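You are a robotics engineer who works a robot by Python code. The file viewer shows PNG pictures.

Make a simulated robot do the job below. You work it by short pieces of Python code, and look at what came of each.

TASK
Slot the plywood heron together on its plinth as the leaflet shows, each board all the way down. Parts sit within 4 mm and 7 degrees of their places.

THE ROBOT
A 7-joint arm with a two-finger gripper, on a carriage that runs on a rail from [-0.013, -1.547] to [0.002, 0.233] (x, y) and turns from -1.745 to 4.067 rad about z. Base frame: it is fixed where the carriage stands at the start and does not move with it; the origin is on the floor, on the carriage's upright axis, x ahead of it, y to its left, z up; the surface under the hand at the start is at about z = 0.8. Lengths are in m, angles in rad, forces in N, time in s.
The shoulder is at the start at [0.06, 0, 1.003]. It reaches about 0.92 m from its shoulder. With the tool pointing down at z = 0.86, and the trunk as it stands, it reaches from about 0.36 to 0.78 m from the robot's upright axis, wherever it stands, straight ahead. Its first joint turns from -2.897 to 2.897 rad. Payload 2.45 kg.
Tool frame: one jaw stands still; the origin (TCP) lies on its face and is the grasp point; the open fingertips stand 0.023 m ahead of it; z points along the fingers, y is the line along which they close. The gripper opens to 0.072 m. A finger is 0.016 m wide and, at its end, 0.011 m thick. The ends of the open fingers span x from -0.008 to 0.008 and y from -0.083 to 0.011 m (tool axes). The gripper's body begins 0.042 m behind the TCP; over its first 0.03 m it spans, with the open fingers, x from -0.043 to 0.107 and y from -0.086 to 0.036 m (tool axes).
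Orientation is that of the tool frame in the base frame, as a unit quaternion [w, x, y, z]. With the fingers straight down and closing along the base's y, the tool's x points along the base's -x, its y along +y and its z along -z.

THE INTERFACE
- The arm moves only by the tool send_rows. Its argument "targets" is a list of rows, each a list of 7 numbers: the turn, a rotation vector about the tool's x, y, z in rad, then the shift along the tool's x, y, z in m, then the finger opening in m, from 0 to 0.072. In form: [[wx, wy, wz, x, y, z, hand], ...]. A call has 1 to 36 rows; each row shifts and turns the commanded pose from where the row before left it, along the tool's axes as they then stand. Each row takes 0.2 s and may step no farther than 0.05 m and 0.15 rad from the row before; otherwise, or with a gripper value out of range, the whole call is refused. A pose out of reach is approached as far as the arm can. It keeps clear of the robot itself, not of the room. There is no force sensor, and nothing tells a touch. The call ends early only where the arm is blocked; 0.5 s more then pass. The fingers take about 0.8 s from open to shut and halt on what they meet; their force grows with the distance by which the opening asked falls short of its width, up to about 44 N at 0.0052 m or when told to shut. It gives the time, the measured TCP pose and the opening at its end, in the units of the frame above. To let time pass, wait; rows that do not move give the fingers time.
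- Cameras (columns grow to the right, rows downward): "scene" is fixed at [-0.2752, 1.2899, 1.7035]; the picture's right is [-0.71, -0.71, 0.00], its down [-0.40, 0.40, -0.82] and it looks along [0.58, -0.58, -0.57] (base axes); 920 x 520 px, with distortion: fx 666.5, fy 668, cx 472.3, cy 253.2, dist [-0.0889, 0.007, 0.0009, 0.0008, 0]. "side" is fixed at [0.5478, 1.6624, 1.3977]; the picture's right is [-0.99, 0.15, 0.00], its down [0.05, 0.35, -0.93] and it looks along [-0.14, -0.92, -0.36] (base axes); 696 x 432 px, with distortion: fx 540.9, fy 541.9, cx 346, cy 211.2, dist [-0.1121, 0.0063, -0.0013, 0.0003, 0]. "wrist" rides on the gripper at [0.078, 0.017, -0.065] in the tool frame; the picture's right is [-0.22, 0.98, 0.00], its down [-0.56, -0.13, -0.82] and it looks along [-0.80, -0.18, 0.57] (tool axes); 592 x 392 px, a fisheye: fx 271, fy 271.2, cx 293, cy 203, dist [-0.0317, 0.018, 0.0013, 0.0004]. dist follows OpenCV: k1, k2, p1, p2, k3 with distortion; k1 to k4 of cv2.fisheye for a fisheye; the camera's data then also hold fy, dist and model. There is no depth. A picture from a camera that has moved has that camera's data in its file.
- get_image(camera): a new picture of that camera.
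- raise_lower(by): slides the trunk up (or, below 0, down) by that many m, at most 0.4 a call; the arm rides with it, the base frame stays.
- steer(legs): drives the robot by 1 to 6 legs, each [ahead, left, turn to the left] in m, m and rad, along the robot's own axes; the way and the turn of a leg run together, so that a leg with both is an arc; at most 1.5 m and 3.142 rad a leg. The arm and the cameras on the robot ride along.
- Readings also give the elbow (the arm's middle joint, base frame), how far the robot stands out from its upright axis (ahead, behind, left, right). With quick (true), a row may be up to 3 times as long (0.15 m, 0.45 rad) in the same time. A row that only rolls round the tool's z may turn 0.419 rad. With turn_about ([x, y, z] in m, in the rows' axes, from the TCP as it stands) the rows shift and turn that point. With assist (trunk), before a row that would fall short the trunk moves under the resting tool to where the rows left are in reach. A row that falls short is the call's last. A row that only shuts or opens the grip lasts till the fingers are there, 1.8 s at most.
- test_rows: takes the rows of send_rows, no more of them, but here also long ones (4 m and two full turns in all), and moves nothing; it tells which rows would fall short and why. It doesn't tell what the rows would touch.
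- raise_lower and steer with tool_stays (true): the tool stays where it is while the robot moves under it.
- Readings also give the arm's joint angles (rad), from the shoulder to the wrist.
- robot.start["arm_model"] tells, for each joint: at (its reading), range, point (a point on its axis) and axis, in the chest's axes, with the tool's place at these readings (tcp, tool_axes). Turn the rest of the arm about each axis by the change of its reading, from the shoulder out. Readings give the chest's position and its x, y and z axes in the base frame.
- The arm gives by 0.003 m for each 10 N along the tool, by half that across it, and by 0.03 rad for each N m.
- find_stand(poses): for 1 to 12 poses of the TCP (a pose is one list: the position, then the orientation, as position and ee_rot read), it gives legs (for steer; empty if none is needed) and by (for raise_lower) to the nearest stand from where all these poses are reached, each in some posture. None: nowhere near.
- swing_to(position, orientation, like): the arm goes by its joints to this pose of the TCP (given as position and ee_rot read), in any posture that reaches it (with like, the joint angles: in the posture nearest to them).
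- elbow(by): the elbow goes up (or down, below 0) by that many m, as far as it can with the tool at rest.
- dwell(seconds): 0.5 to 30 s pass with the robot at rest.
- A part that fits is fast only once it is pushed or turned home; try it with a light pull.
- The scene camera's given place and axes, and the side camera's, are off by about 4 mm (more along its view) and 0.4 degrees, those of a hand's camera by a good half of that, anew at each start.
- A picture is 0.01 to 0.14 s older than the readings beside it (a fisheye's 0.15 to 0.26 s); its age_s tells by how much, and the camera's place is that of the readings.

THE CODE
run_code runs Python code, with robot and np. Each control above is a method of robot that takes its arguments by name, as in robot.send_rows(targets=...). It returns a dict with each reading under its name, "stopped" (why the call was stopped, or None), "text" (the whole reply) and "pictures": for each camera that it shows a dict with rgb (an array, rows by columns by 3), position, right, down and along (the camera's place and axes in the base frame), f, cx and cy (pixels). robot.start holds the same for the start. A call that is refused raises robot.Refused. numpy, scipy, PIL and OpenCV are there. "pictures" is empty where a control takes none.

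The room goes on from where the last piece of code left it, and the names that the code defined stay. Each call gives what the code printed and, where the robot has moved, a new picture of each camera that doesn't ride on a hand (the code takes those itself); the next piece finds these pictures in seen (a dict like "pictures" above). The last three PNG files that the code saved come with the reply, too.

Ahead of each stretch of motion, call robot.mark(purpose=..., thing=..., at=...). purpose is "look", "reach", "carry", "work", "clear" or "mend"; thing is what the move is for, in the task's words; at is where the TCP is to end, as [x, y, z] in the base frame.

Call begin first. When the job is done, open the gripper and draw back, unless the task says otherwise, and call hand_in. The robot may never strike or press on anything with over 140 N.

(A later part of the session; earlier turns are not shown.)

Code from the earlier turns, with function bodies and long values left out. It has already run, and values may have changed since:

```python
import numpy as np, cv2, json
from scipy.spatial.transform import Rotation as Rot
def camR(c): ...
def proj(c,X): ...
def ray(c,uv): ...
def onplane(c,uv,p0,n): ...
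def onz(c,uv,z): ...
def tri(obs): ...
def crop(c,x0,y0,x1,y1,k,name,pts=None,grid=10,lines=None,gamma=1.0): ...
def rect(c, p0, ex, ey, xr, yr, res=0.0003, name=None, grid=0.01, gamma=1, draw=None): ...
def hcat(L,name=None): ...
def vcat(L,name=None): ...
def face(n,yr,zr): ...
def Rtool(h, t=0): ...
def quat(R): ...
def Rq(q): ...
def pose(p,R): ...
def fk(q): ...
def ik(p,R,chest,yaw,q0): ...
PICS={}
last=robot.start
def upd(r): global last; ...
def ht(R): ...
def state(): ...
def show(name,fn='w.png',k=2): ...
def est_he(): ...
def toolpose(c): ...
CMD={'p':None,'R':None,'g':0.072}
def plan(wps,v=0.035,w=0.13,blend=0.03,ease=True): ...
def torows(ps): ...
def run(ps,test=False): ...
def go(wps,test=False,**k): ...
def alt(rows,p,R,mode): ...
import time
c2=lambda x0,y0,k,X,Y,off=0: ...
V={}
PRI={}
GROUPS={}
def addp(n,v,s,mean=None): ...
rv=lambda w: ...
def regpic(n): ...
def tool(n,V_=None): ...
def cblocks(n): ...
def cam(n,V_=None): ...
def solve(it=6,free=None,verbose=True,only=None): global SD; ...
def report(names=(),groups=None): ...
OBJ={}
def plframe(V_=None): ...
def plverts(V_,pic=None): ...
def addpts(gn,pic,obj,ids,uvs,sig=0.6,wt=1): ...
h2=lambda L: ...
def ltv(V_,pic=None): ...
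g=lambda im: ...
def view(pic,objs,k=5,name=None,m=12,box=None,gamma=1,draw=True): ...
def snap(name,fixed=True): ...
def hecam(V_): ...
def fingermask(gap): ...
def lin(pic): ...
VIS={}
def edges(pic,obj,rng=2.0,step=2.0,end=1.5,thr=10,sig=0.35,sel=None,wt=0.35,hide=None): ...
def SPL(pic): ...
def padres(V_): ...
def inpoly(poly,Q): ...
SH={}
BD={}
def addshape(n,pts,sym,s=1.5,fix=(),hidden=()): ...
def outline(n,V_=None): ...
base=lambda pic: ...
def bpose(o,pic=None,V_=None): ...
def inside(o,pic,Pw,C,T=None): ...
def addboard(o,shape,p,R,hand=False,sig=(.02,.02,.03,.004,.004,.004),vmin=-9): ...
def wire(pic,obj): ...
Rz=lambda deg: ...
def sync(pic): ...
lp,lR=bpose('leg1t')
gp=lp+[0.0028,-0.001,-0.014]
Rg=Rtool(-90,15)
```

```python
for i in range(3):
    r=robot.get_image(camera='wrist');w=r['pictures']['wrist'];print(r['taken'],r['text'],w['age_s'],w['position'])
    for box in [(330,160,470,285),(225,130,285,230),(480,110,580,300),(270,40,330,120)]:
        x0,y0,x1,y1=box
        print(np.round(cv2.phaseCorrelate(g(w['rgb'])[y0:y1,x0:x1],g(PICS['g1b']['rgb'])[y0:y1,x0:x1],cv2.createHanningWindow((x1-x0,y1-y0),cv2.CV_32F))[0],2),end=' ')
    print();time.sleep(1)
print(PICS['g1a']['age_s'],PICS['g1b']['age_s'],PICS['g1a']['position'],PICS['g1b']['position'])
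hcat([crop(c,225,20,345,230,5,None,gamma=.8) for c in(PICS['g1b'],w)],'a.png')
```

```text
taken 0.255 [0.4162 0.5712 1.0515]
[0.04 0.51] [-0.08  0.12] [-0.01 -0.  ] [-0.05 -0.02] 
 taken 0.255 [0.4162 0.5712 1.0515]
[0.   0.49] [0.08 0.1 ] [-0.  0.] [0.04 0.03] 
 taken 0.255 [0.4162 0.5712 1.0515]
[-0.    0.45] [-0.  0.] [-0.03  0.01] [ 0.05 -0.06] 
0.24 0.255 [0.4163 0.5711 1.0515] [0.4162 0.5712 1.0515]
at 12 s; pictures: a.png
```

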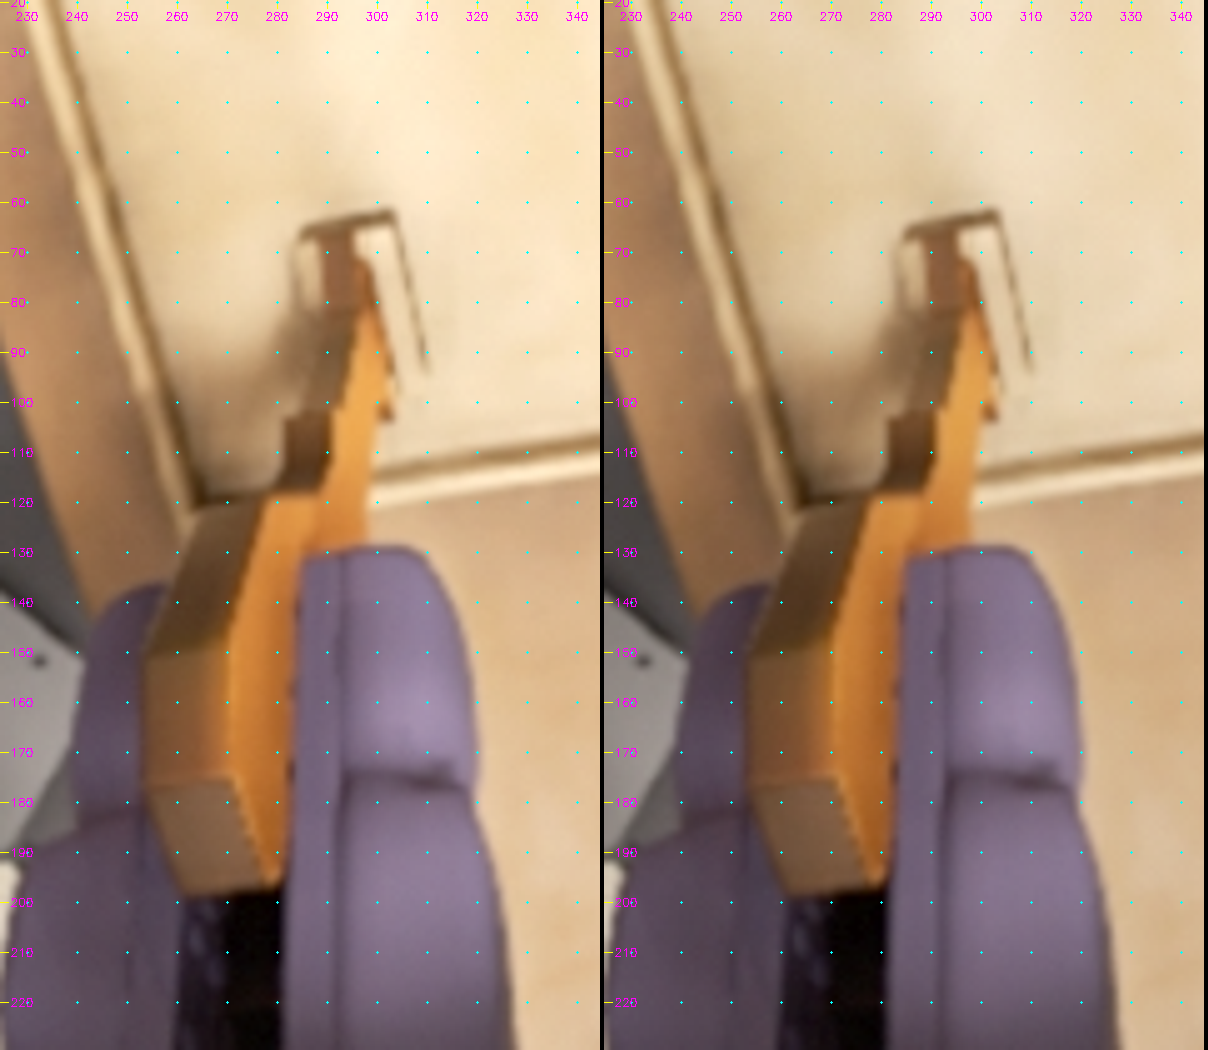

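```python
def snap(name,fixed=True):
    w=robot.get_image(camera='wrist')['pictures']['wrist']
    PICS[name]=dict(w,tp=np.array(last['position']),tR=Rq(last['ee_rot']),q=last['joint angles'],gap=last['finger_gap'],cmd=dict(CMD))
    regpic(name)
    if fixed:
        PICS[name+'_S']=robot.get_image(camera='scene')['pictures']['scene']
        PICS[name+'_D']=robot.get_image(camera='side')['pictures']['side']
    return PICS[name]
def go(wps,test=False,settle=1,**k):
    ps=plan(wps,**k);return run(ps+[ps[-1]]*settle,test)
for n in('w4','g1a'): PRI['p:'+n]=(np.zeros(6),np.array([.002,.002,.005,.0015,.0015,.0015]))
PICS['g1a']['gap']=.022
V['p:g1a'][3]=.003
for n in('g1a','g1b'): edges(n,'plinth',rng=3)
for rg in(5,3,1.5):
    edges('g1a','leg1t',rng=rg,step=1.5);solve(3)
def tohand(o,new,pic,sig=(.01,.02,.01,.0007,.002,.002),vmin=-9,flush=True):
    p,R=bpose(o);tp,tR=tool(pic);ph=tR.T@(p-tp);Rh=tR.T@R
    if flush:
        ph[1]=-.003;n=np.array([0,np.sign(Rh[1,1]),0]);u=Rh[:,0]-n*(Rh[:,0]@n);u/=np.linalg.norm(u);Rh=np.stack([u,n,np.cross(u,n)],1)
    addboard(new,BD[o]['shape'],ph,Rh,hand=True,sig=(sig[0],sig[1],sig[2],sig[4],sig[3],sig[5]),vmin=vmin)
tohand('leg1t','leg1g','g1b',vmin=-.157)
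for rg in(3,2,1.5):
    edges('g1b','leg1g',rng=rg,step=1.5);edges('g1b','plinth');edges('g1a','plinth');solve(3)
report(['he','T','b:leg1t','plinth','plS','b:leg1g','p:g1a','p:g1b','p:w4'])
print(bpose('leg1t')[0],bpose('leg1g'),bpose('leg1g','g1b'),tool('g1a')[0],tool('g1b')[0],CMD['p'])
hcat([view('g1a',['leg1t'],6,gamma=.7,m=6),view('g1b',['leg1g'],6,gamma=.7,m=6)],'a.png')
```

```text
pad 20 med 0.32 rms 0.57; e:plinth:w0 86 med 0.05 rms 0.11; e:plinth:w1 109 med 0.07 rms 0.10; e:plinth:w2 120 med 0.10 rms 0.18; e:plinth:w3 92 med 0.11 rms 0.21; e:plinth:w4 117 med 0.13 rms 0.16; e:plinth:w0_S 88 med 0.10 rms 0.14; e:plinth:w0_D 74 med 0.06 rms 0.24; e:leg1t:w2 196 med 0.15 rms 0.32; e:leg1t:w3 188 med 0.13 rms 0.33; e:leg1t:w4 149 med 0.28 rms 0.54; e:leg1t:w0_S 104 med 0.13 rms 0.20; e:plinth:g1a 113 med 0.24 rms 0.34; e:plinth:g1b 112 med 0.09 rms 0.17; e:leg1t:g1a 226 med 0.28 rms 0.51; e:leg1g:g1b 104 med 0.15 rms 0.34; 
he [ 2.06  3.12 -4.08 -0.59  1.71  1.75] +- [1.19 1.37 1.63 0.48 0.36 0.66]
T [5.73] +- [0.04]
b:leg1t [ 6.62 -4.65  2.6  -1.27  0.34  0.81] +- [1.34 1.55 2.79 0.64 0.64 0.89]
plinth [ 521.05  254.59  826.42 -821.32] +- [0.55 0.6  0.98 2.09]
plS [181.03 110.8   44.14  20.9    6.76  26.  ] +- [0.34 0.22 0.2  0.46 0.18 3.  ]
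b:leg1g [-0.43  3.33 10.68  0.02 -0.22 -0.11] +- [2.14 3.02 6.04 0.83 0.38 1.1 ]
p:g1a [-0.32 11.86 -5.34  2.77  0.26  0.87] +- [1.25 1.35 1.88 0.61 0.61 0.53]
p:g1b [-0.04 -0.1   0.03  0.21 -0.12  0.1 ] +- [1.07 1.1  1.11 0.52 0.52 0.51]
p:w4 [ 1.52 -8.62 10.67 -1.77  0.    0.25] +- [1.31 1.36 1.9  0.62 0.62 0.63]
[0.39494887 0.51493208 0.98362096] (array([ 0.00572587, -0.00321612, -0.01440396]), array([[-9.65893778e-01,  1.02003222e-02,  2.58737633e-01],
       [ 1.06803197e-02,  9.99942863e-01,  4.49547769e-04],
       [-2.58718263e-01,  3.19761603e-03, -9.65947532e-01]])) (array([0.39503987, 0.5149498 , 0.98342805]), array([[ 5.39346275e-03,  9.99980578e-01, -3.12320023e-03],
       [-9.99984988e-01,  5.39645232e-03,  9.49580820e-04],
       [ 9.66416578e-04,  3.11803181e-03,  9.99994672e-01]])) [0.400862   0.51344594 0.96876596] [0.39830139 0.51311414 0.96804637] [0.39915293 0.5136018  0.9688552 ]
at 12 s; pictures: a.png
```

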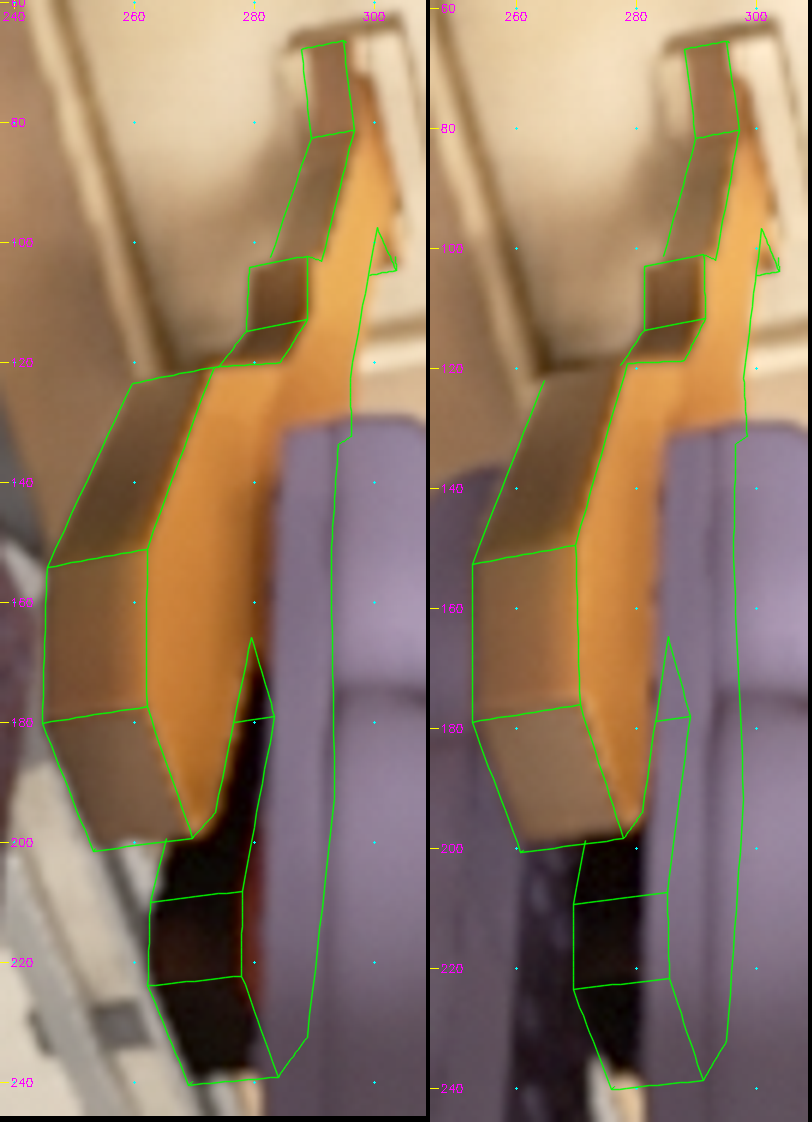

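```python
del GROUPS['e:leg1t:g1a'];del GROUPS['e:plinth:g1a'];solve(4)
report(['he','T','b:leg1t','plinth','plS','b:leg1g','p:g1b','p:w4'],groups=lambda g:False)
def toolfor(o,p,R):
    ph,Rh=bpose(o);Rt=R@Rh.T;return np.array(p)-Rt@ph,Rt
def slot(i):
    o,R=plframe();return o+R[:,0]*V['plS'][2]/2*(1 if i==1 else -1),R@Rz(-90)
sp,sR=slot(1)
tp,tR=toolfor('leg1g',sp+[0,0,.186],sR);print(tp,ht(tR))
p0,R0=CMD['p'].copy(),CMD['R'].copy()
robot.mark(purpose='carry',thing='first leg',at=[float(v) for v in tp-[0,0,.028]])
wps=[(p0+[0,0,.045],R0),(p0+[.01,-.02,.065],R0),(tp+[0,0,.025],tR),(tp,tR)]
go(wps,test=True)
go(wps,v=.03,blend=.015,settle=2)
snap('h1')
show('h1','a.png')
hcat([crop(PICS['h1_S'],520,150,580,275,8,None),crop(PICS['h1_D'],245,130,320,250,8,None)],'b.png')
```

```text
he [-0.17  5.11 -4.81 -0.87  1.41  1.6 ] +- [1.25 1.45 1.65 0.48 0.36 0.67]
T [5.79] +- [0.05]
b:leg1t [-2.05 -0.65  3.41  0.15  0.42  0.14] +- [1.52 1.67 3.15 0.7  0.69 0.95]
plinth [ 520.95  254.9   826.16 -821.56] +- [0.57 0.62 0.99 2.17]
plS [180.77 110.71  44.08  20.89   6.76  26.  ] +- [0.35 0.23 0.21 0.46 0.19 3.  ]
b:leg1g [ 2.28  7.82  9.02 -0.6  -0.41  0.1 ] +- [2.22 3.27 6.04 0.85 0.38 1.16]
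p:g1b [-0.07  0.26 -0.12  0.04 -0.14  0.07] +- [1.08 1.11 1.13 0.54 0.54 0.52]
p:w4 [ 0.26 -1.6   7.25 -0.01  0.68  0.74] +- [1.5  1.52 2.1  0.71 0.69 0.66]
[0.53726022 0.23536884 0.99712809] (np.float64(-137.59), np.float64(14.74), np.float64(-0.13))
15 every row is in reach
rows 17 err mm [-2.   0.2  0.3] rot mrad [-0.2 -2.   1. ]
t 15.0 p [0.5353, 0.2356, 0.9974] h/t/roll (np.float64(-137.53), np.float64(14.81), np.float64(-0.04)) gap 0.0059 q [0.059, 0.513, -0.846, 1.93, 0.534, 1.026, 1.333]
at 15 s; pictures: scene, side, a.png, b.png
```

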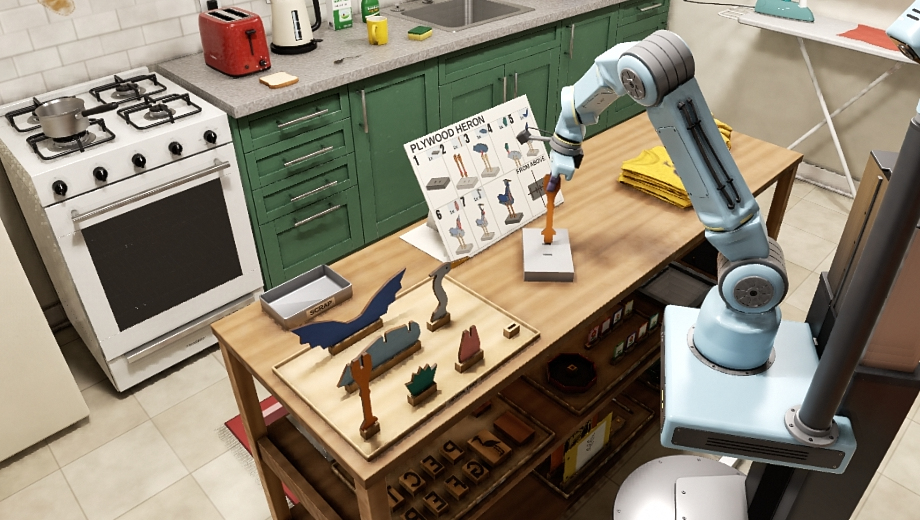

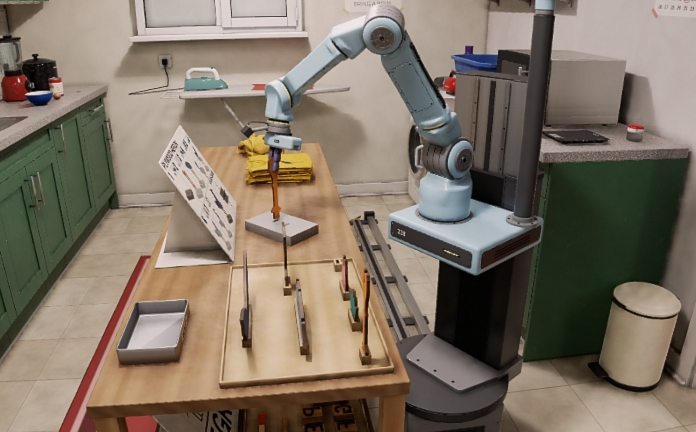

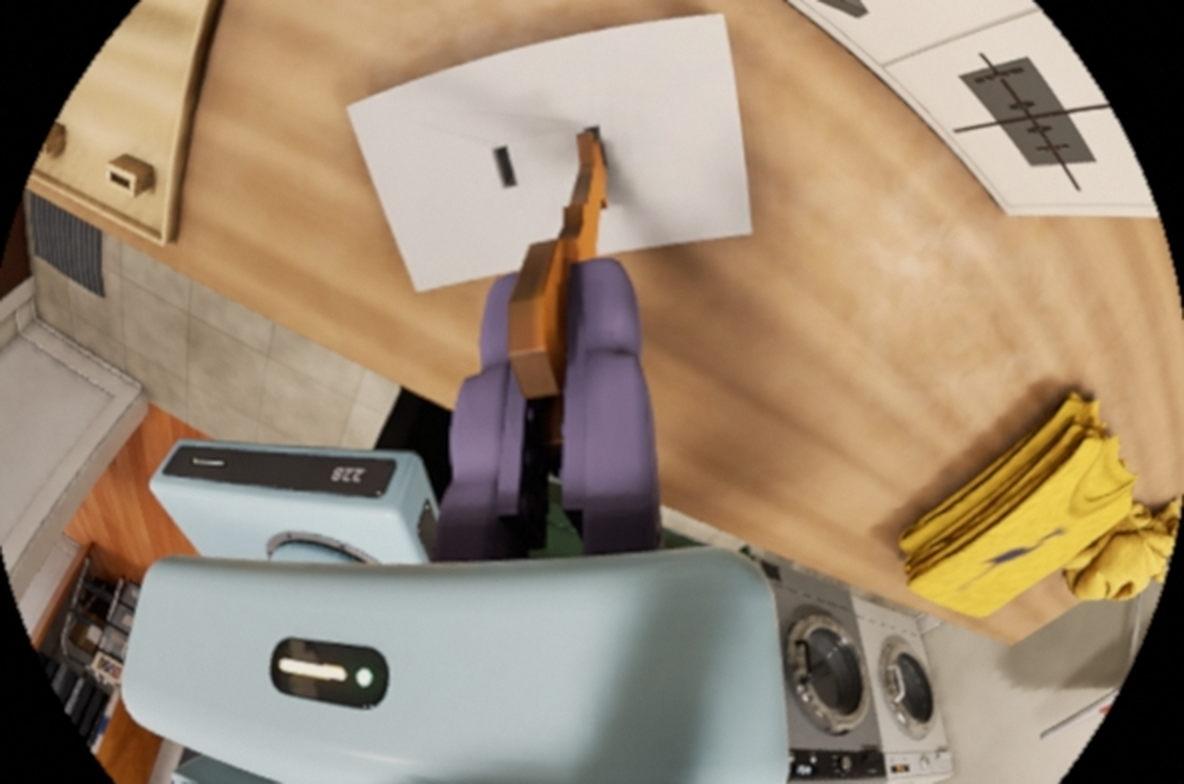

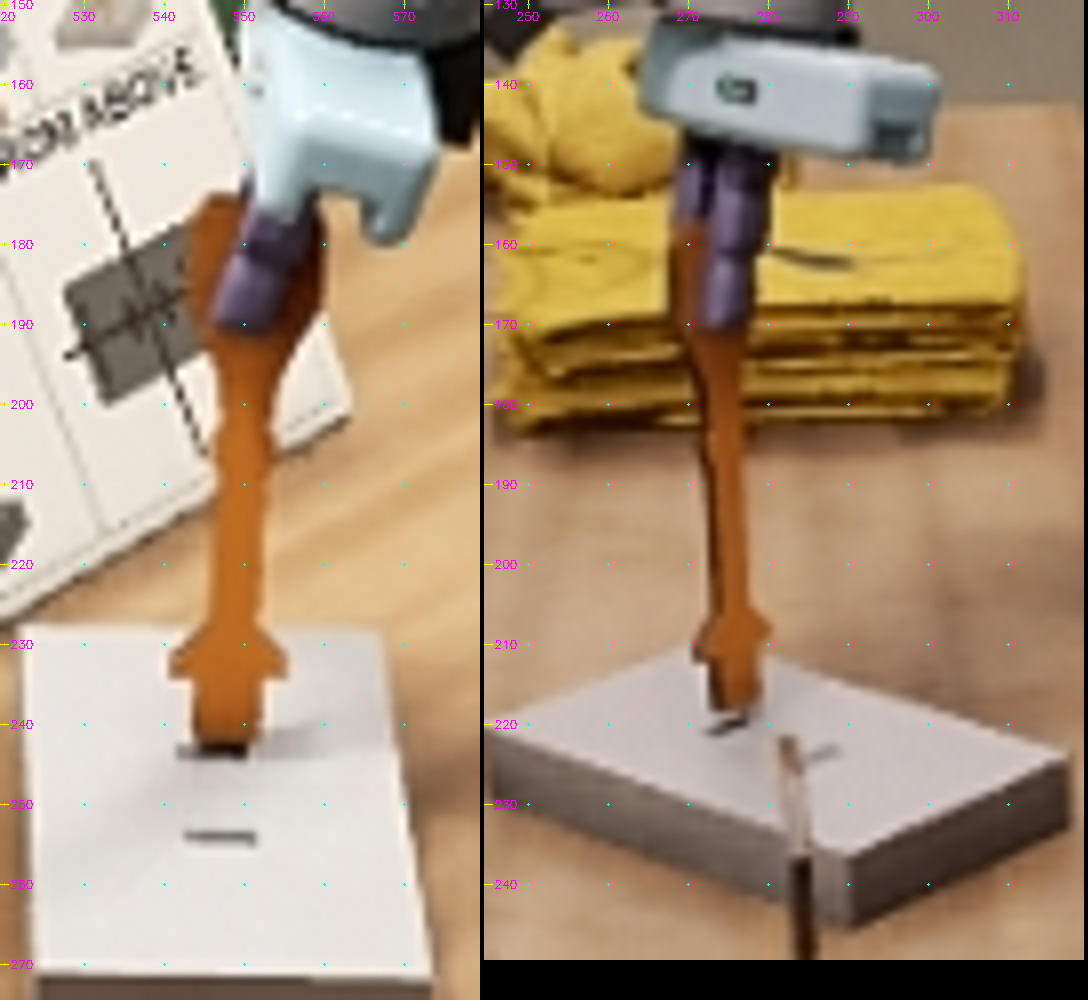

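```python
def setshape(n,i,uv,s=None):
    V['s:'+n][2*i:2*i+2]=np.array(uv)/1000;PRI['s:'+n][0][2*i:2*i+2]=np.array(uv)/1000
    if s: PRI['s:'+n][1][2*i:2*i+2]=s/1000
for i,uv in {11:(17,-152.5),12:(17,-157),13:(10,-157),14:(10,-175),15:(8.5,-179)}.items(): setshape('leg',i,uv)
BD['leg1g']['vmin']=-9
def hider(pic,objs,grow=0.0012):
    def f(Pw,C,u):
        h=np.zeros(len(Pw),bool)
        for o in objs:
            for d in ([0,0,0],[grow,0,0],[-grow,0,0],[0,grow,0],[0,-grow,0]): h|=inside(o,pic,Pw+np.array(d),C)
        return h
    return f
def fingerhide(pic):
    tp,tR=tool(base(pic));gap=PICS[base(pic)]['gap']
    def f(Pw,C,u):
        s=np.linspace(0.0,.25,120);d=C-Pw;d/=np.linalg.norm(d,axis=1)[:,None]
        Q=((Pw[:,None]+s[None,:,None]*d[:,None])-tp)@tR;x,y,z=Q[...,0],Q[...,1],Q[...,2]
        fin=(abs(x)<.011)&(z<.026)&(z>-.045)&(y<.017)&(y>-gap-.017)
        bod=(z<=-.039)&(z>-.25)&(x>-.046)&(x<.05)&(y>-.09)&(y<.04)
        return (fin|bod).any(1)
    return f
def either(*fs): return lambda *a:np.any([f(*a) for f in fs],0)
def fitall(pic,objs,rngs=(3,2,1.5),fixed=True,plinth=True,others=(),free=None):
    for rg in rngs:
        pics=[pic]+([pic+'_S',pic+'_D'] if fixed else [])
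        for n in pics:
            fx=n!=pic;k=.6 if fx else 1
            fh=[fingerhide(n)] if fx else []
            if plinth: edges(n,'plinth',rng=rg*k,hide=either(hider(n,list(objs)+list(others),.003),*fh),sel=(lambda e,i,j:e<4) if fx else None)
            for o in objs:
                oth=[x for x in list(objs)+list(others) if x!=o]
                edges(n,o,rng=rg*k,step=1.5,end=1.2,hide=either(hider(n,oth),*fh) if oth or fh else None)
        solve(3,free=free)
t0=time.time()
fitall('h1',['leg1g'])
print(time.time()-t0)
report(['he','T','cS','cD','plinth','plS','b:leg1g','p:h1','p:g1b'],groups=lambda g:'h1' in g or 'g1b' in g)
print((outline('leg')[:16]*1000).round(1).tolist())
def rel(o,pic,p,R,v):
    bp,bR=bpose(o,pic);e=R.T@(bp+bR@np.array(v)-p);a=Rot.from_matrix(R.T@bR).as_rotvec()
    print('point off (along, across, up) mm',(e*1000).round(2),'turn mrad',(a*1000).round(1));return e,a
rel('leg1g','h1',*slot(1),[0,0,-.179])
print(((tool('h1')[0]-CMD['p'])*1000).round(2))
hcat([view('h1',['leg1g','plinth'],8,box=(270,50,325,150)),view('h1_S',['leg1g','plinth'],10,box=(530,170,570,260)),view('h1_D',['leg1g','plinth'],10,box=(258,150,295,235))],'a.png')
```

```text
3.393428325653076
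e:plinth:g1b 112 med 0.11 rms 0.18; e:leg1g:g1b 104 med 0.16 rms 0.39; e:plinth:h1 115 med 0.08 rms 0.14; e:leg1g:h1 140 med 0.15 rms 0.31; e:plinth:h1_S 82 med 0.11 rms 0.15; e:leg1g:h1_S 92 med 0.16 rms 0.27; e:plinth:h1_D 69 med 0.08 rms 0.13; e:leg1g:h1_D 86 med 0.12 rms 0.21; 
he [-1.23  3.97 -5.49 -0.87  1.38  1.67] +- [1.08 1.22 1.52 0.44 0.33 0.61]
T [5.83] +- [0.04]
cS [ 0.89 -3.71  0.22  3.1  -0.53 -0.08] +- [1.81 1.79 1.99 2.94 2.54 3.42]
cD [ 1.41 -1.24 -0.7  -0.64  1.44  0.17] +- [2.5  2.2  3.2  4.7  4.   4.52]
plinth [ 521.15  255.45  826.78 -821.39] +- [0.42 0.44 0.81 1.78]
plS [180.72 110.54  44.    20.94   6.86  26.  ] +- [0.3  0.2  0.18 0.35 0.16 3.  ]
b:leg1g [ 0.95  4.76  5.39 -0.6  -0.17  0.38] +- [1.47 2.01 4.46 0.48 0.3  0.73]
p:h1 [-0.83  0.17 -0.13 -0.08 -0.42 -0.16] +- [1.13 1.1  1.07 0.48 0.47 0.43]
p:g1b [ 0.18  0.39  0.01  0.05 -0.01 -0.06] +- [1.06 1.1  1.07 0.49 0.51 0.5 ]
[[3.3, -23.0], [3.2, -4.5], [5.1, 0.0], [13.9, 0.0], [18.8, -8.0], [18.8, -32.6], [9.4, -55.7], [6.9, -71.8], [9.9, -81.3], [6.8, -88.8], [7.1, -141.1], [17.3, -152.9], [16.9, -157.1], [10.2, -157.3], [10.1, -175.0], [8.5, -178.9]]
point off (along, across, up) mm [ 3.14 -0.58  6.19] turn mrad [ 1.4 -3.3 -2.2]
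[-2.44 -0.45  0.1 ]
at 15 s; pictures: a.png
```

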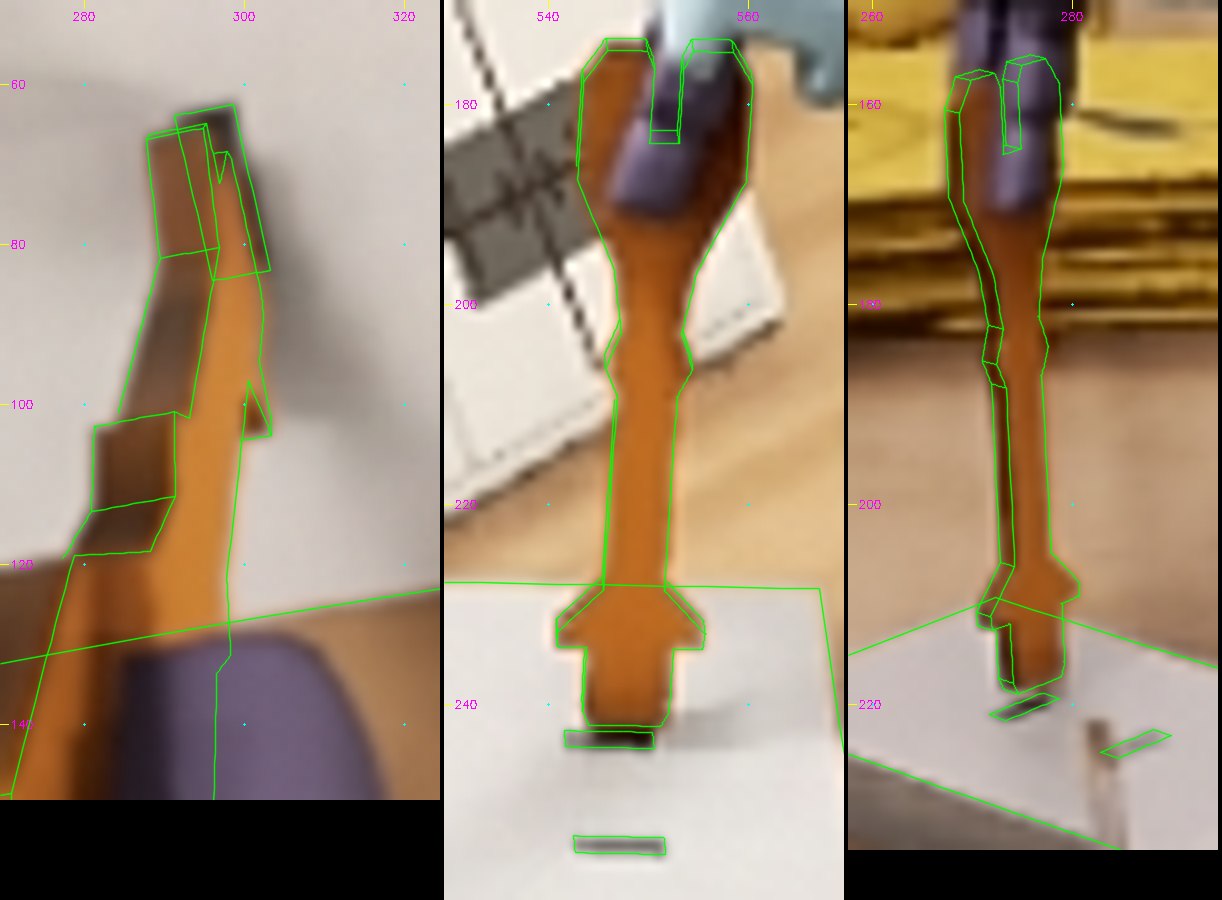

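```python
def correct(o,pic,p,R,v,dz,rot=True):
    # commanded pose that puts board point v at p (+dz up), board axes at R, given where the picture shows it
    bp,bR=bpose(o,pic);tp,tR=tool(pic);pt=bp+bR@np.array(v);dR=R@bR.T if rot else np.eye(3)
    new=np.array(p)+[0,0,dz]+dR@(tp-pt);c=PICS[pic]['cmd']
    return c['p']+(new-tp),dR@c['R']
tp,tR=correct('leg1g','h1',*slot(1),[0,0,-.179],.0015,rot=False)
go([(tp,tR)],v=.005,settle=2)
snap('h2');fitall('h2',['leg1g'],rngs=(2,1.5,1.5))
report(['p:h2'],groups=lambda g:'h2' in g)
rel('leg1g','h2',*slot(1),[0,0,-.179]);print(((tool('h2')[0]-CMD['p'])*1000).round(2))
def trio(pic,objs,c3,r=(.035,.05,.05),k=(8,10,10),draw=True,name='a.png',up=0):
    L=[]
    for n,rr,kk in zip((pic,pic+'_S',pic+'_D'),r,k):
        c=cam(n);u=proj(c,np.add(c3,[0,0,up]))[0];m=int(rr/np.linalg.norm(c['position']-c3)*c['f']);h,w=c['rgb'].shape[:2]
        L.append(view(n,objs,kk,box=(max(0,int(u[0])-m),max(0,int(u[1])-m),min(w,int(u[0])+m),min(h,int(u[1])+m)),draw=draw,gamma=.8))
    return hcat(L,name)
vcat([trio('h2',['leg1g','plinth'],slot(1)[0],r=(.025,.05,.05),draw=dr,name=None) for dr in(True,False)],'a.png')
```

```text
rows 5 err mm [-2.8 -0.5  0.1] rot mrad [-0.2 -2.   1. ]
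t 16.1 p [0.5372, 0.2366, 0.9925] h/t/roll (np.float64(-137.53), np.float64(14.81), np.float64(-0.04)) gap 0.0059 q [0.065, 0.525, -0.84, 1.929, 0.55, 1.019, 1.328]
e:plinth:h2 113 med 0.09 rms 0.13; e:leg1g:h2 145 med 0.18 rms 0.31; e:plinth:h2_S 84 med 0.11 rms 0.15; e:leg1g:h2_S 93 med 0.15 rms 0.29; e:plinth:h2_D 69 med 0.07 rms 0.13; e:leg1g:h2_D 86 med 0.09 rms 0.20; 
p:h2 [-0.15  0.16  0.04  0.28 -0.04 -0.25] +- [1.09 1.03 1.02 0.39 0.39 0.36]
point off (along, across, up) mm [0.12 0.05 1.06] turn mrad [ 0.6 -2.8 -4.7]
[-2.64 -0.63 -0.16]
at 16 s; pictures: scene, side, a.png
```

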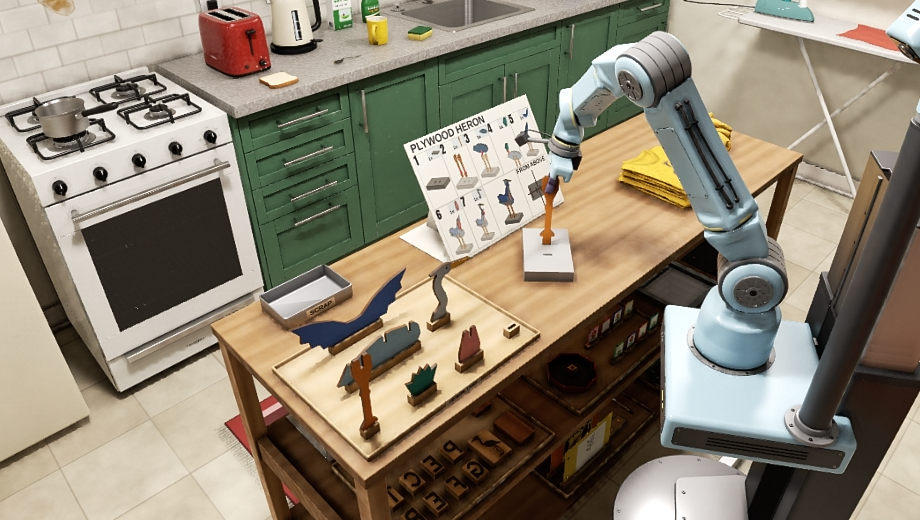

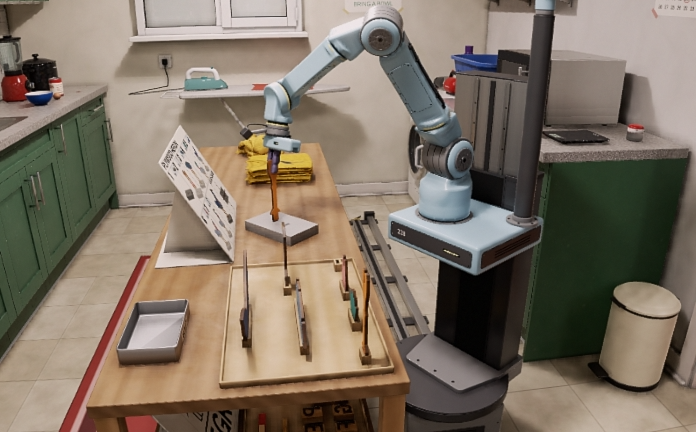

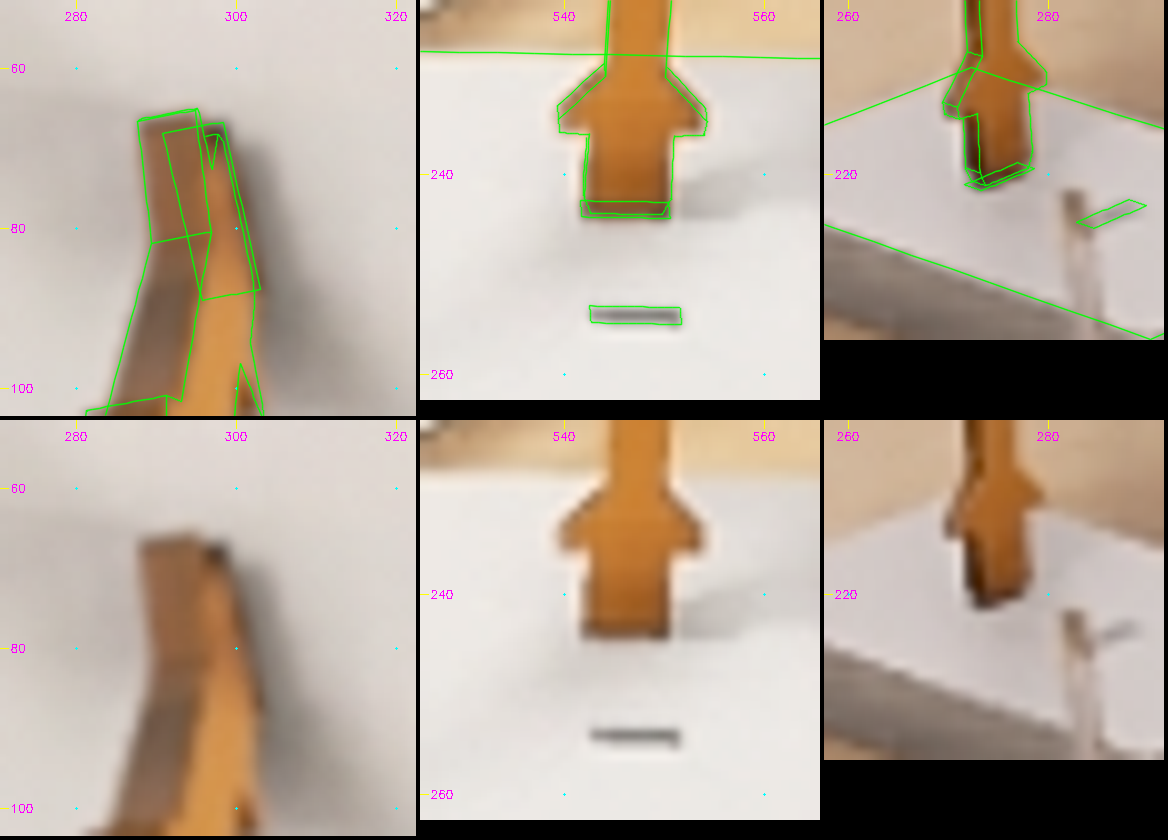

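```python
go([(CMD['p']+[0,0,-.007],CMD['R'])],v=.004,settle=1)
snap('h3');fitall('h3',['leg1g'],rngs=(2,1.5))
rel('leg1g','h3',*slot(1),[0,0,-.179]);print(((tool('h3')[0]-CMD['p'])*1000).round(2))
report(['p:h3'],groups=lambda g:'h3' in g)
vcat([trio('h3',['leg1g','plinth'],slot(1)[0],r=(.025,.05,.05),draw=dr,name=None) for dr in(True,False)],'a.png')
```

```text
rows 5 err mm [-2.2 -0.5 -1.3] rot mrad [-0.2 -2.   1. ]
t 17.3 p [0.5378, 0.2366, 0.9841] h/t/roll (np.float64(-137.53), np.float64(14.81), np.float64(-0.04)) gap 0.0059 q [0.073, 0.538, -0.829, 1.937, 0.574, 1.002, 1.316]
point off (along, across, up) mm [-0.31 -0.09 -6.42] turn mrad [-0.2 -2.5 -4.9]
[-2.24 -0.46 -0.82]
e:plinth:h3 116 med 0.06 rms 0.11; e:leg1g:h3 146 med 0.14 rms 0.38; e:plinth:h3_S 84 med 0.11 rms 0.14; e:leg1g:h3_S 93 med 0.14 rms 0.30; e:plinth:h3_D 70 med 0.07 rms 0.13; e:leg1g:h3_D 82 med 0.08 rms 0.17; 
p:h3 [ 0.38  0.18 -0.07 -0.21  0.31  0.6 ] +- [1.07 1.01 0.99 0.34 0.35 0.33]
at 17 s; pictures: scene, side, a.png
```

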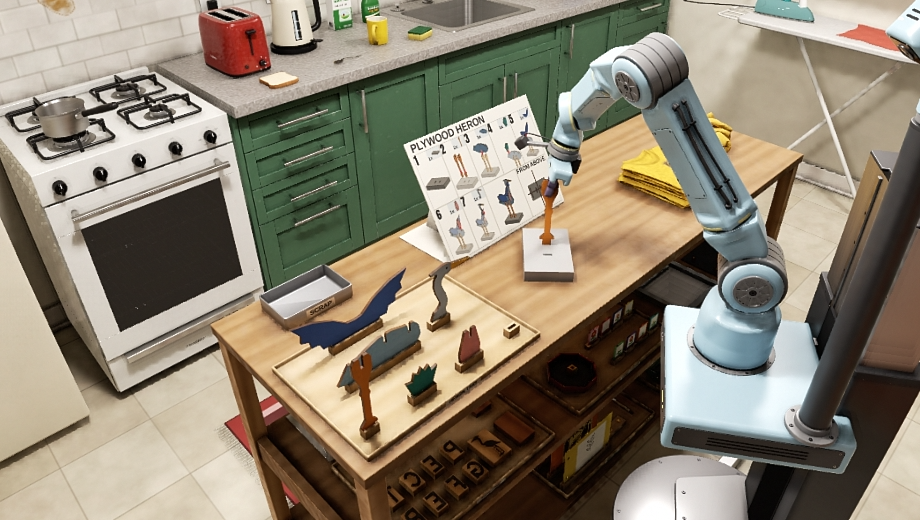

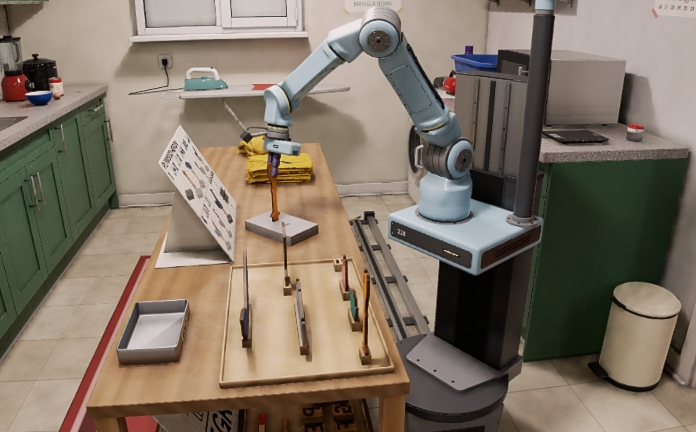

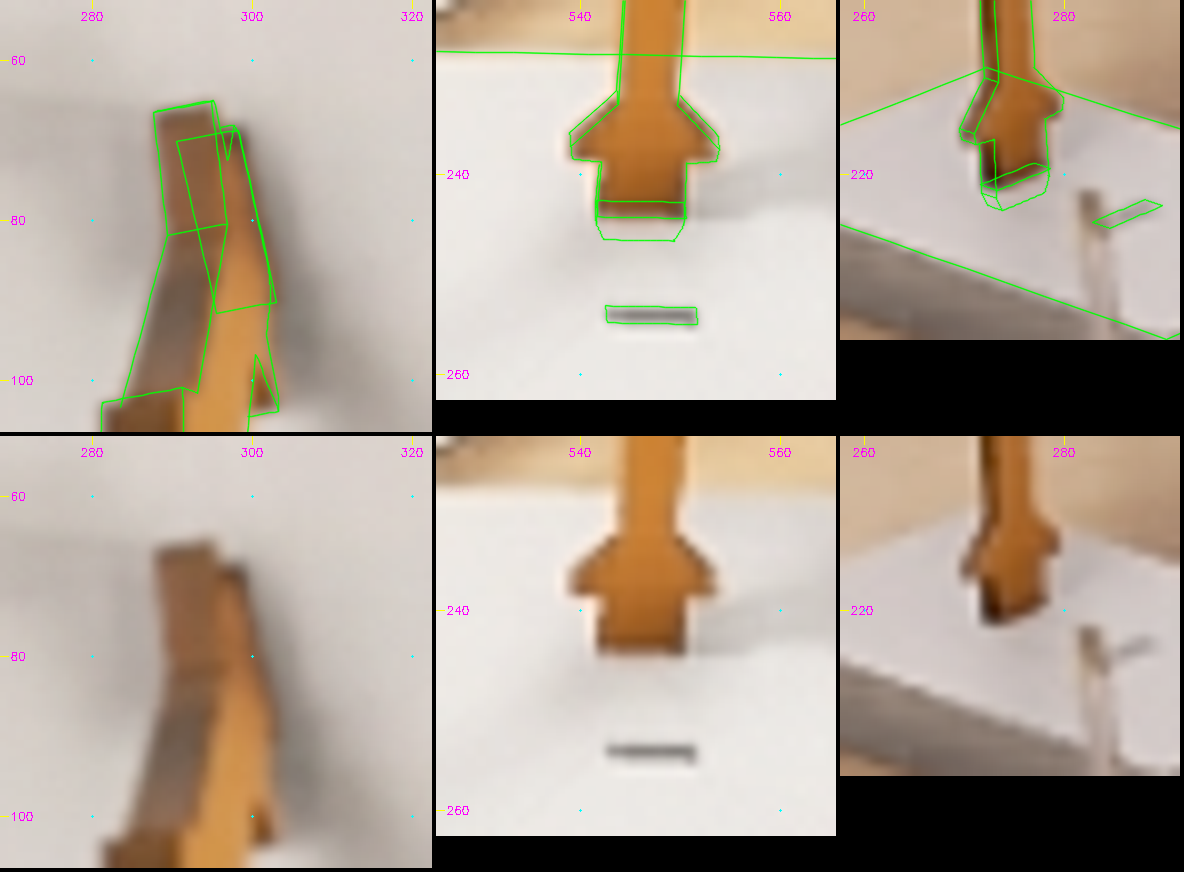

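```python
for k in ['e:leg1g:h3_S','e:leg1g:h3_D']: GROUPS.pop(k)
robot.mark(purpose='work',thing='first leg',at=[float(v) for v in tool('h3')[0]-[0,0,.0155]])
go([(CMD['p']+[0,0,-.0195],CMD['R'])],v=.005,settle=2)
snap('h4')
def clone(o,new,sig=(.01,.02,.01,.002,.0007,.002),vmin=None):
    p,R=bpose(o);addboard(new,BD[o]['shape'],p,R,hand=BD[o]['hand'],sig=sig,vmin=BD[o]['vmin'] if vmin is None else vmin)
clone('leg1g','leg1p',vmin=-.156)
fitall('h4',['leg1p'],rngs=(2,1.5,1.5))
rel('leg1p','h4',*slot(1),[0,0,-.1572]);print(((tool('h4')[0]-CMD['p'])*1000).round(2))
report(['p:h4','b:leg1p'],groups=lambda g:'h4' in g)
vcat([trio('h4',['leg1p','plinth'],slot(1)[0],r=(.025,.05,.05),draw=dr,name=None) for dr in(True,False)],'a.png')
```

```text
rows 8 err mm [-2.  -0.9  5. ] rot mrad [-0.2 -2.   1. ]
t 19.0 p [0.538, 0.2362, 0.9709] h/t/roll (np.float64(-137.53), np.float64(14.81), np.float64(-0.04)) gap 0.0059 q [0.094, 0.559, -0.805, 1.955, 0.623, 0.972, 1.283]
point off (along, across, up) mm [-0.02  0.22 -0.05] turn mrad [-1.4  0.4 -7.2]
[-2.32 -1.23  3.5 ]
e:plinth:h4 115 med 0.10 rms 0.14; e:leg1p:h4 128 med 0.13 rms 0.24; e:plinth:h4_S 84 med 0.10 rms 0.14; e:leg1p:h4_S 78 med 0.15 rms 0.25; e:plinth:h4_D 71 med 0.06 rms 0.13; e:leg1p:h4_D 69 med 0.14 rms 0.19; 
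p:h4 [-0.18 -0.05  0.13 -0.28 -0.24 -0.19] +- [1.08 1.05 0.97 0.31 0.32 0.31]
b:leg1p [-0.53  0.35 -2.34 -0.15 -0.01  0.19] +- [1.59 1.97 5.43 0.44 0.28 0.68]
at 19 s; pictures: scene, side, a.png
```

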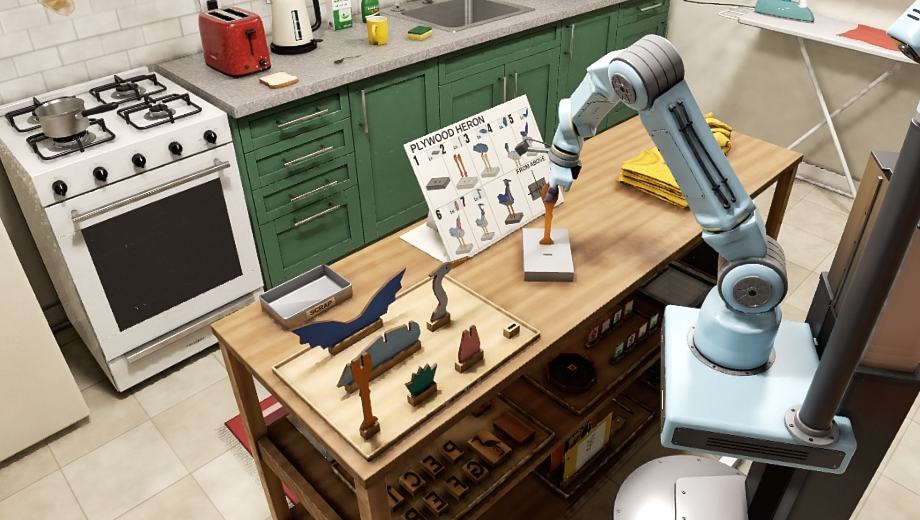

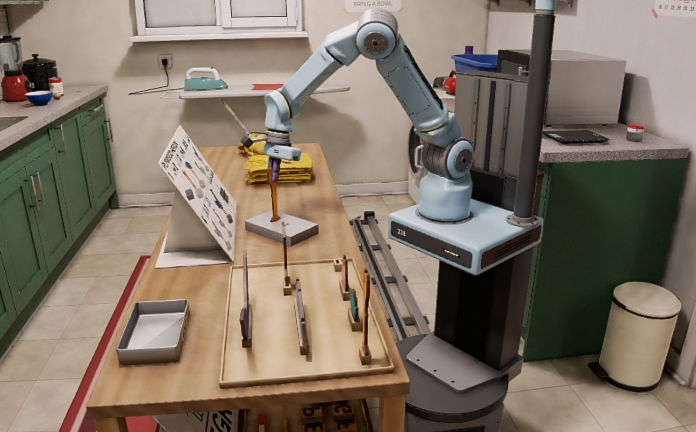

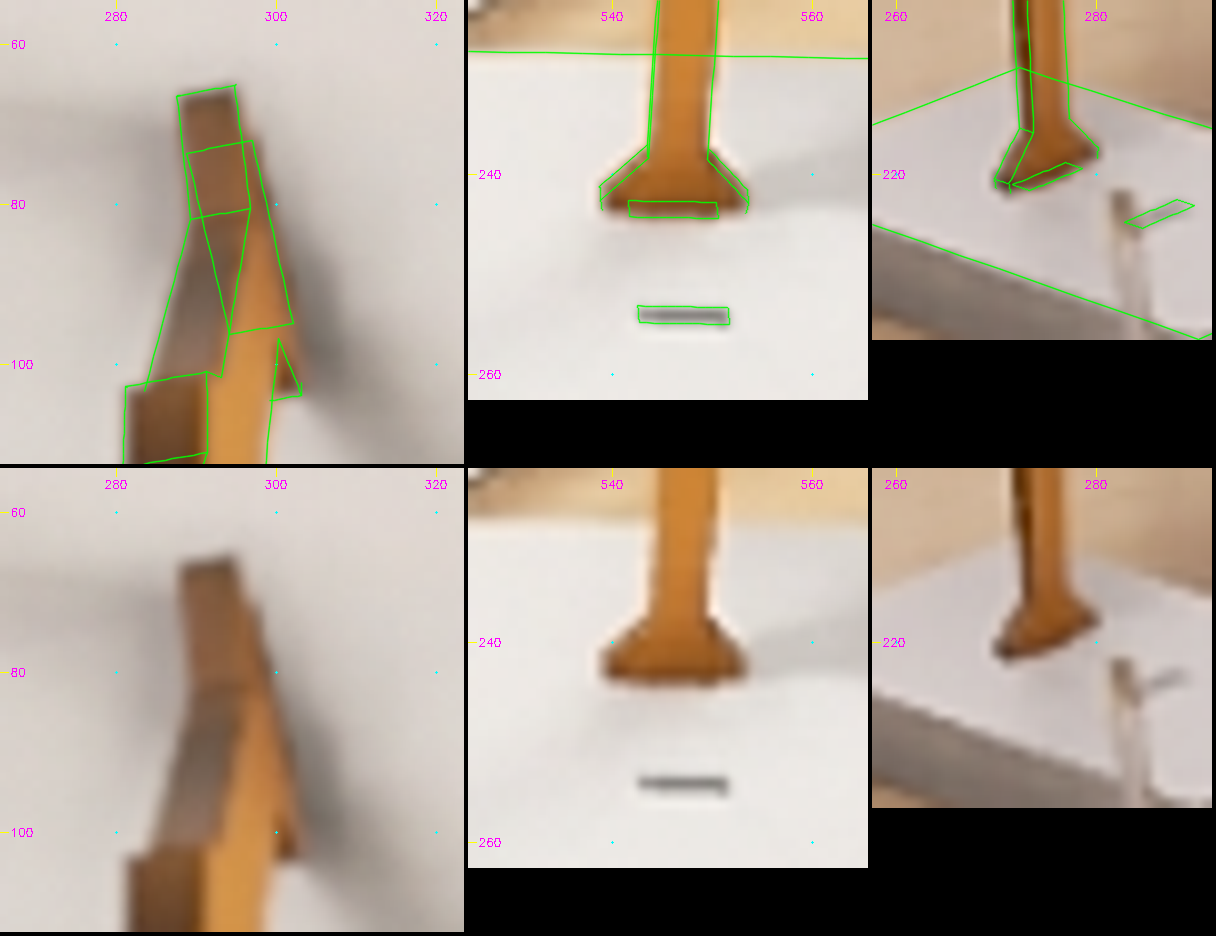

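```python
hb=lambda n,a_,b_:tri([(cam('w0_S'),a_),(cam('w0_D'),b_)])[0]
H={n:hb(n,a_,b_) for n,a_,b_ in [('leg1',(509,338.3),(340.5,271.2)),('leg2',(366,439.5),(370.3,364.3)),('tail',(413.7,406),(360,330.8)),('breast',(460.7,372.5),(350.3,299.8)),('neck',(432,331.3),(290.8,294.7)),('body',(350,393.5),(308.3,354)),('wings',(333,355.3),(251,346.8))]}
print({k:v.round(4) for k,v in H.items()})
p=bpose('leg1t')[0]+H['leg2']-H['leg1'];print(bpose('leg1t')[0],p)
addboard('leg2t','leg',p,Rz(-90),sig=(.005,.005,.01,.004,.004,.002),vmin=-.156)
for rg in(1.5,1,1):
    for n in('w0_S','w0_D','w2'): edges(n,'leg2t',rng=rg,step=1.5,end=1.2)
    edges('w0_D','leg1t',rng=1,step=1.5,end=1.2)
    solve(3)
report(['b:leg2t','b:leg1t'],groups=lambda g:'leg2t' in g);print(bpose('leg2t')[0])
hcat([view(n,['leg2t'],8,m=6,gamma=.8) for n in('w0_S','w0_D','w2')],'a.png')
OFF=np.array([-.0024,-.0006,-.0003])
l2=bpose('leg2t')[0];c0,Rc=CMD['p'].copy(),CMD['R'].copy();ny=Rc[:,1]
wps=[(c0+[0,0,.0035]+ny*.002,Rc,.018),(c0+[0,0,.06]+ny*.003,Rc,.02),(np.array([.50,.36,1.06]),Rtool(-125,15),.022),(l2+[.007,-.03,.07]-OFF,Rtool(-90,15),.024),(l2+[.007,0,.042]-OFF,Rtool(-90,15),.024)]
go(wps+[(l2+[.004,0,-.014]-OFF,Rtool(-90,15))],test=True)
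```

```text
{'leg1': array([0.3906, 0.5274, 0.8026]), 'leg2': array([0.3885, 0.8904, 0.8033]), 'tail': array([0.3884, 0.7826, 0.8033]), 'breast': array([0.3888, 0.6646, 0.8042]), 'neck': array([0.5142, 0.6242, 0.8045]), 'body': array([0.4943, 0.8453, 0.8039]), 'wings': array([0.5985, 0.8092, 0.8051])}
[0.39642683 0.51515467 0.98287126] [0.39427116 0.87808498 0.98357806]
e:leg2t:w0_S 155 med 0.15 rms 0.27; e:leg2t:w0_D 113 med 0.21 rms 0.34; e:leg2t:w2 132 med 0.17 rms 0.34; 
b:leg2t [-1.29  2.06  1.78 -0.15 -1.53 -0.23] +- [1.69 2.23 5.47 1.03 1.02 0.83]
b:leg1t [-0.89  0.73  4.42  0.31  0.21 -0.46] +- [1.21 1.45 2.73 0.55 0.54 0.71]
[0.39411804 0.87655236 0.98334712]
26 every row is in reach
at 19 s; pictures: scene, side, a.png
```

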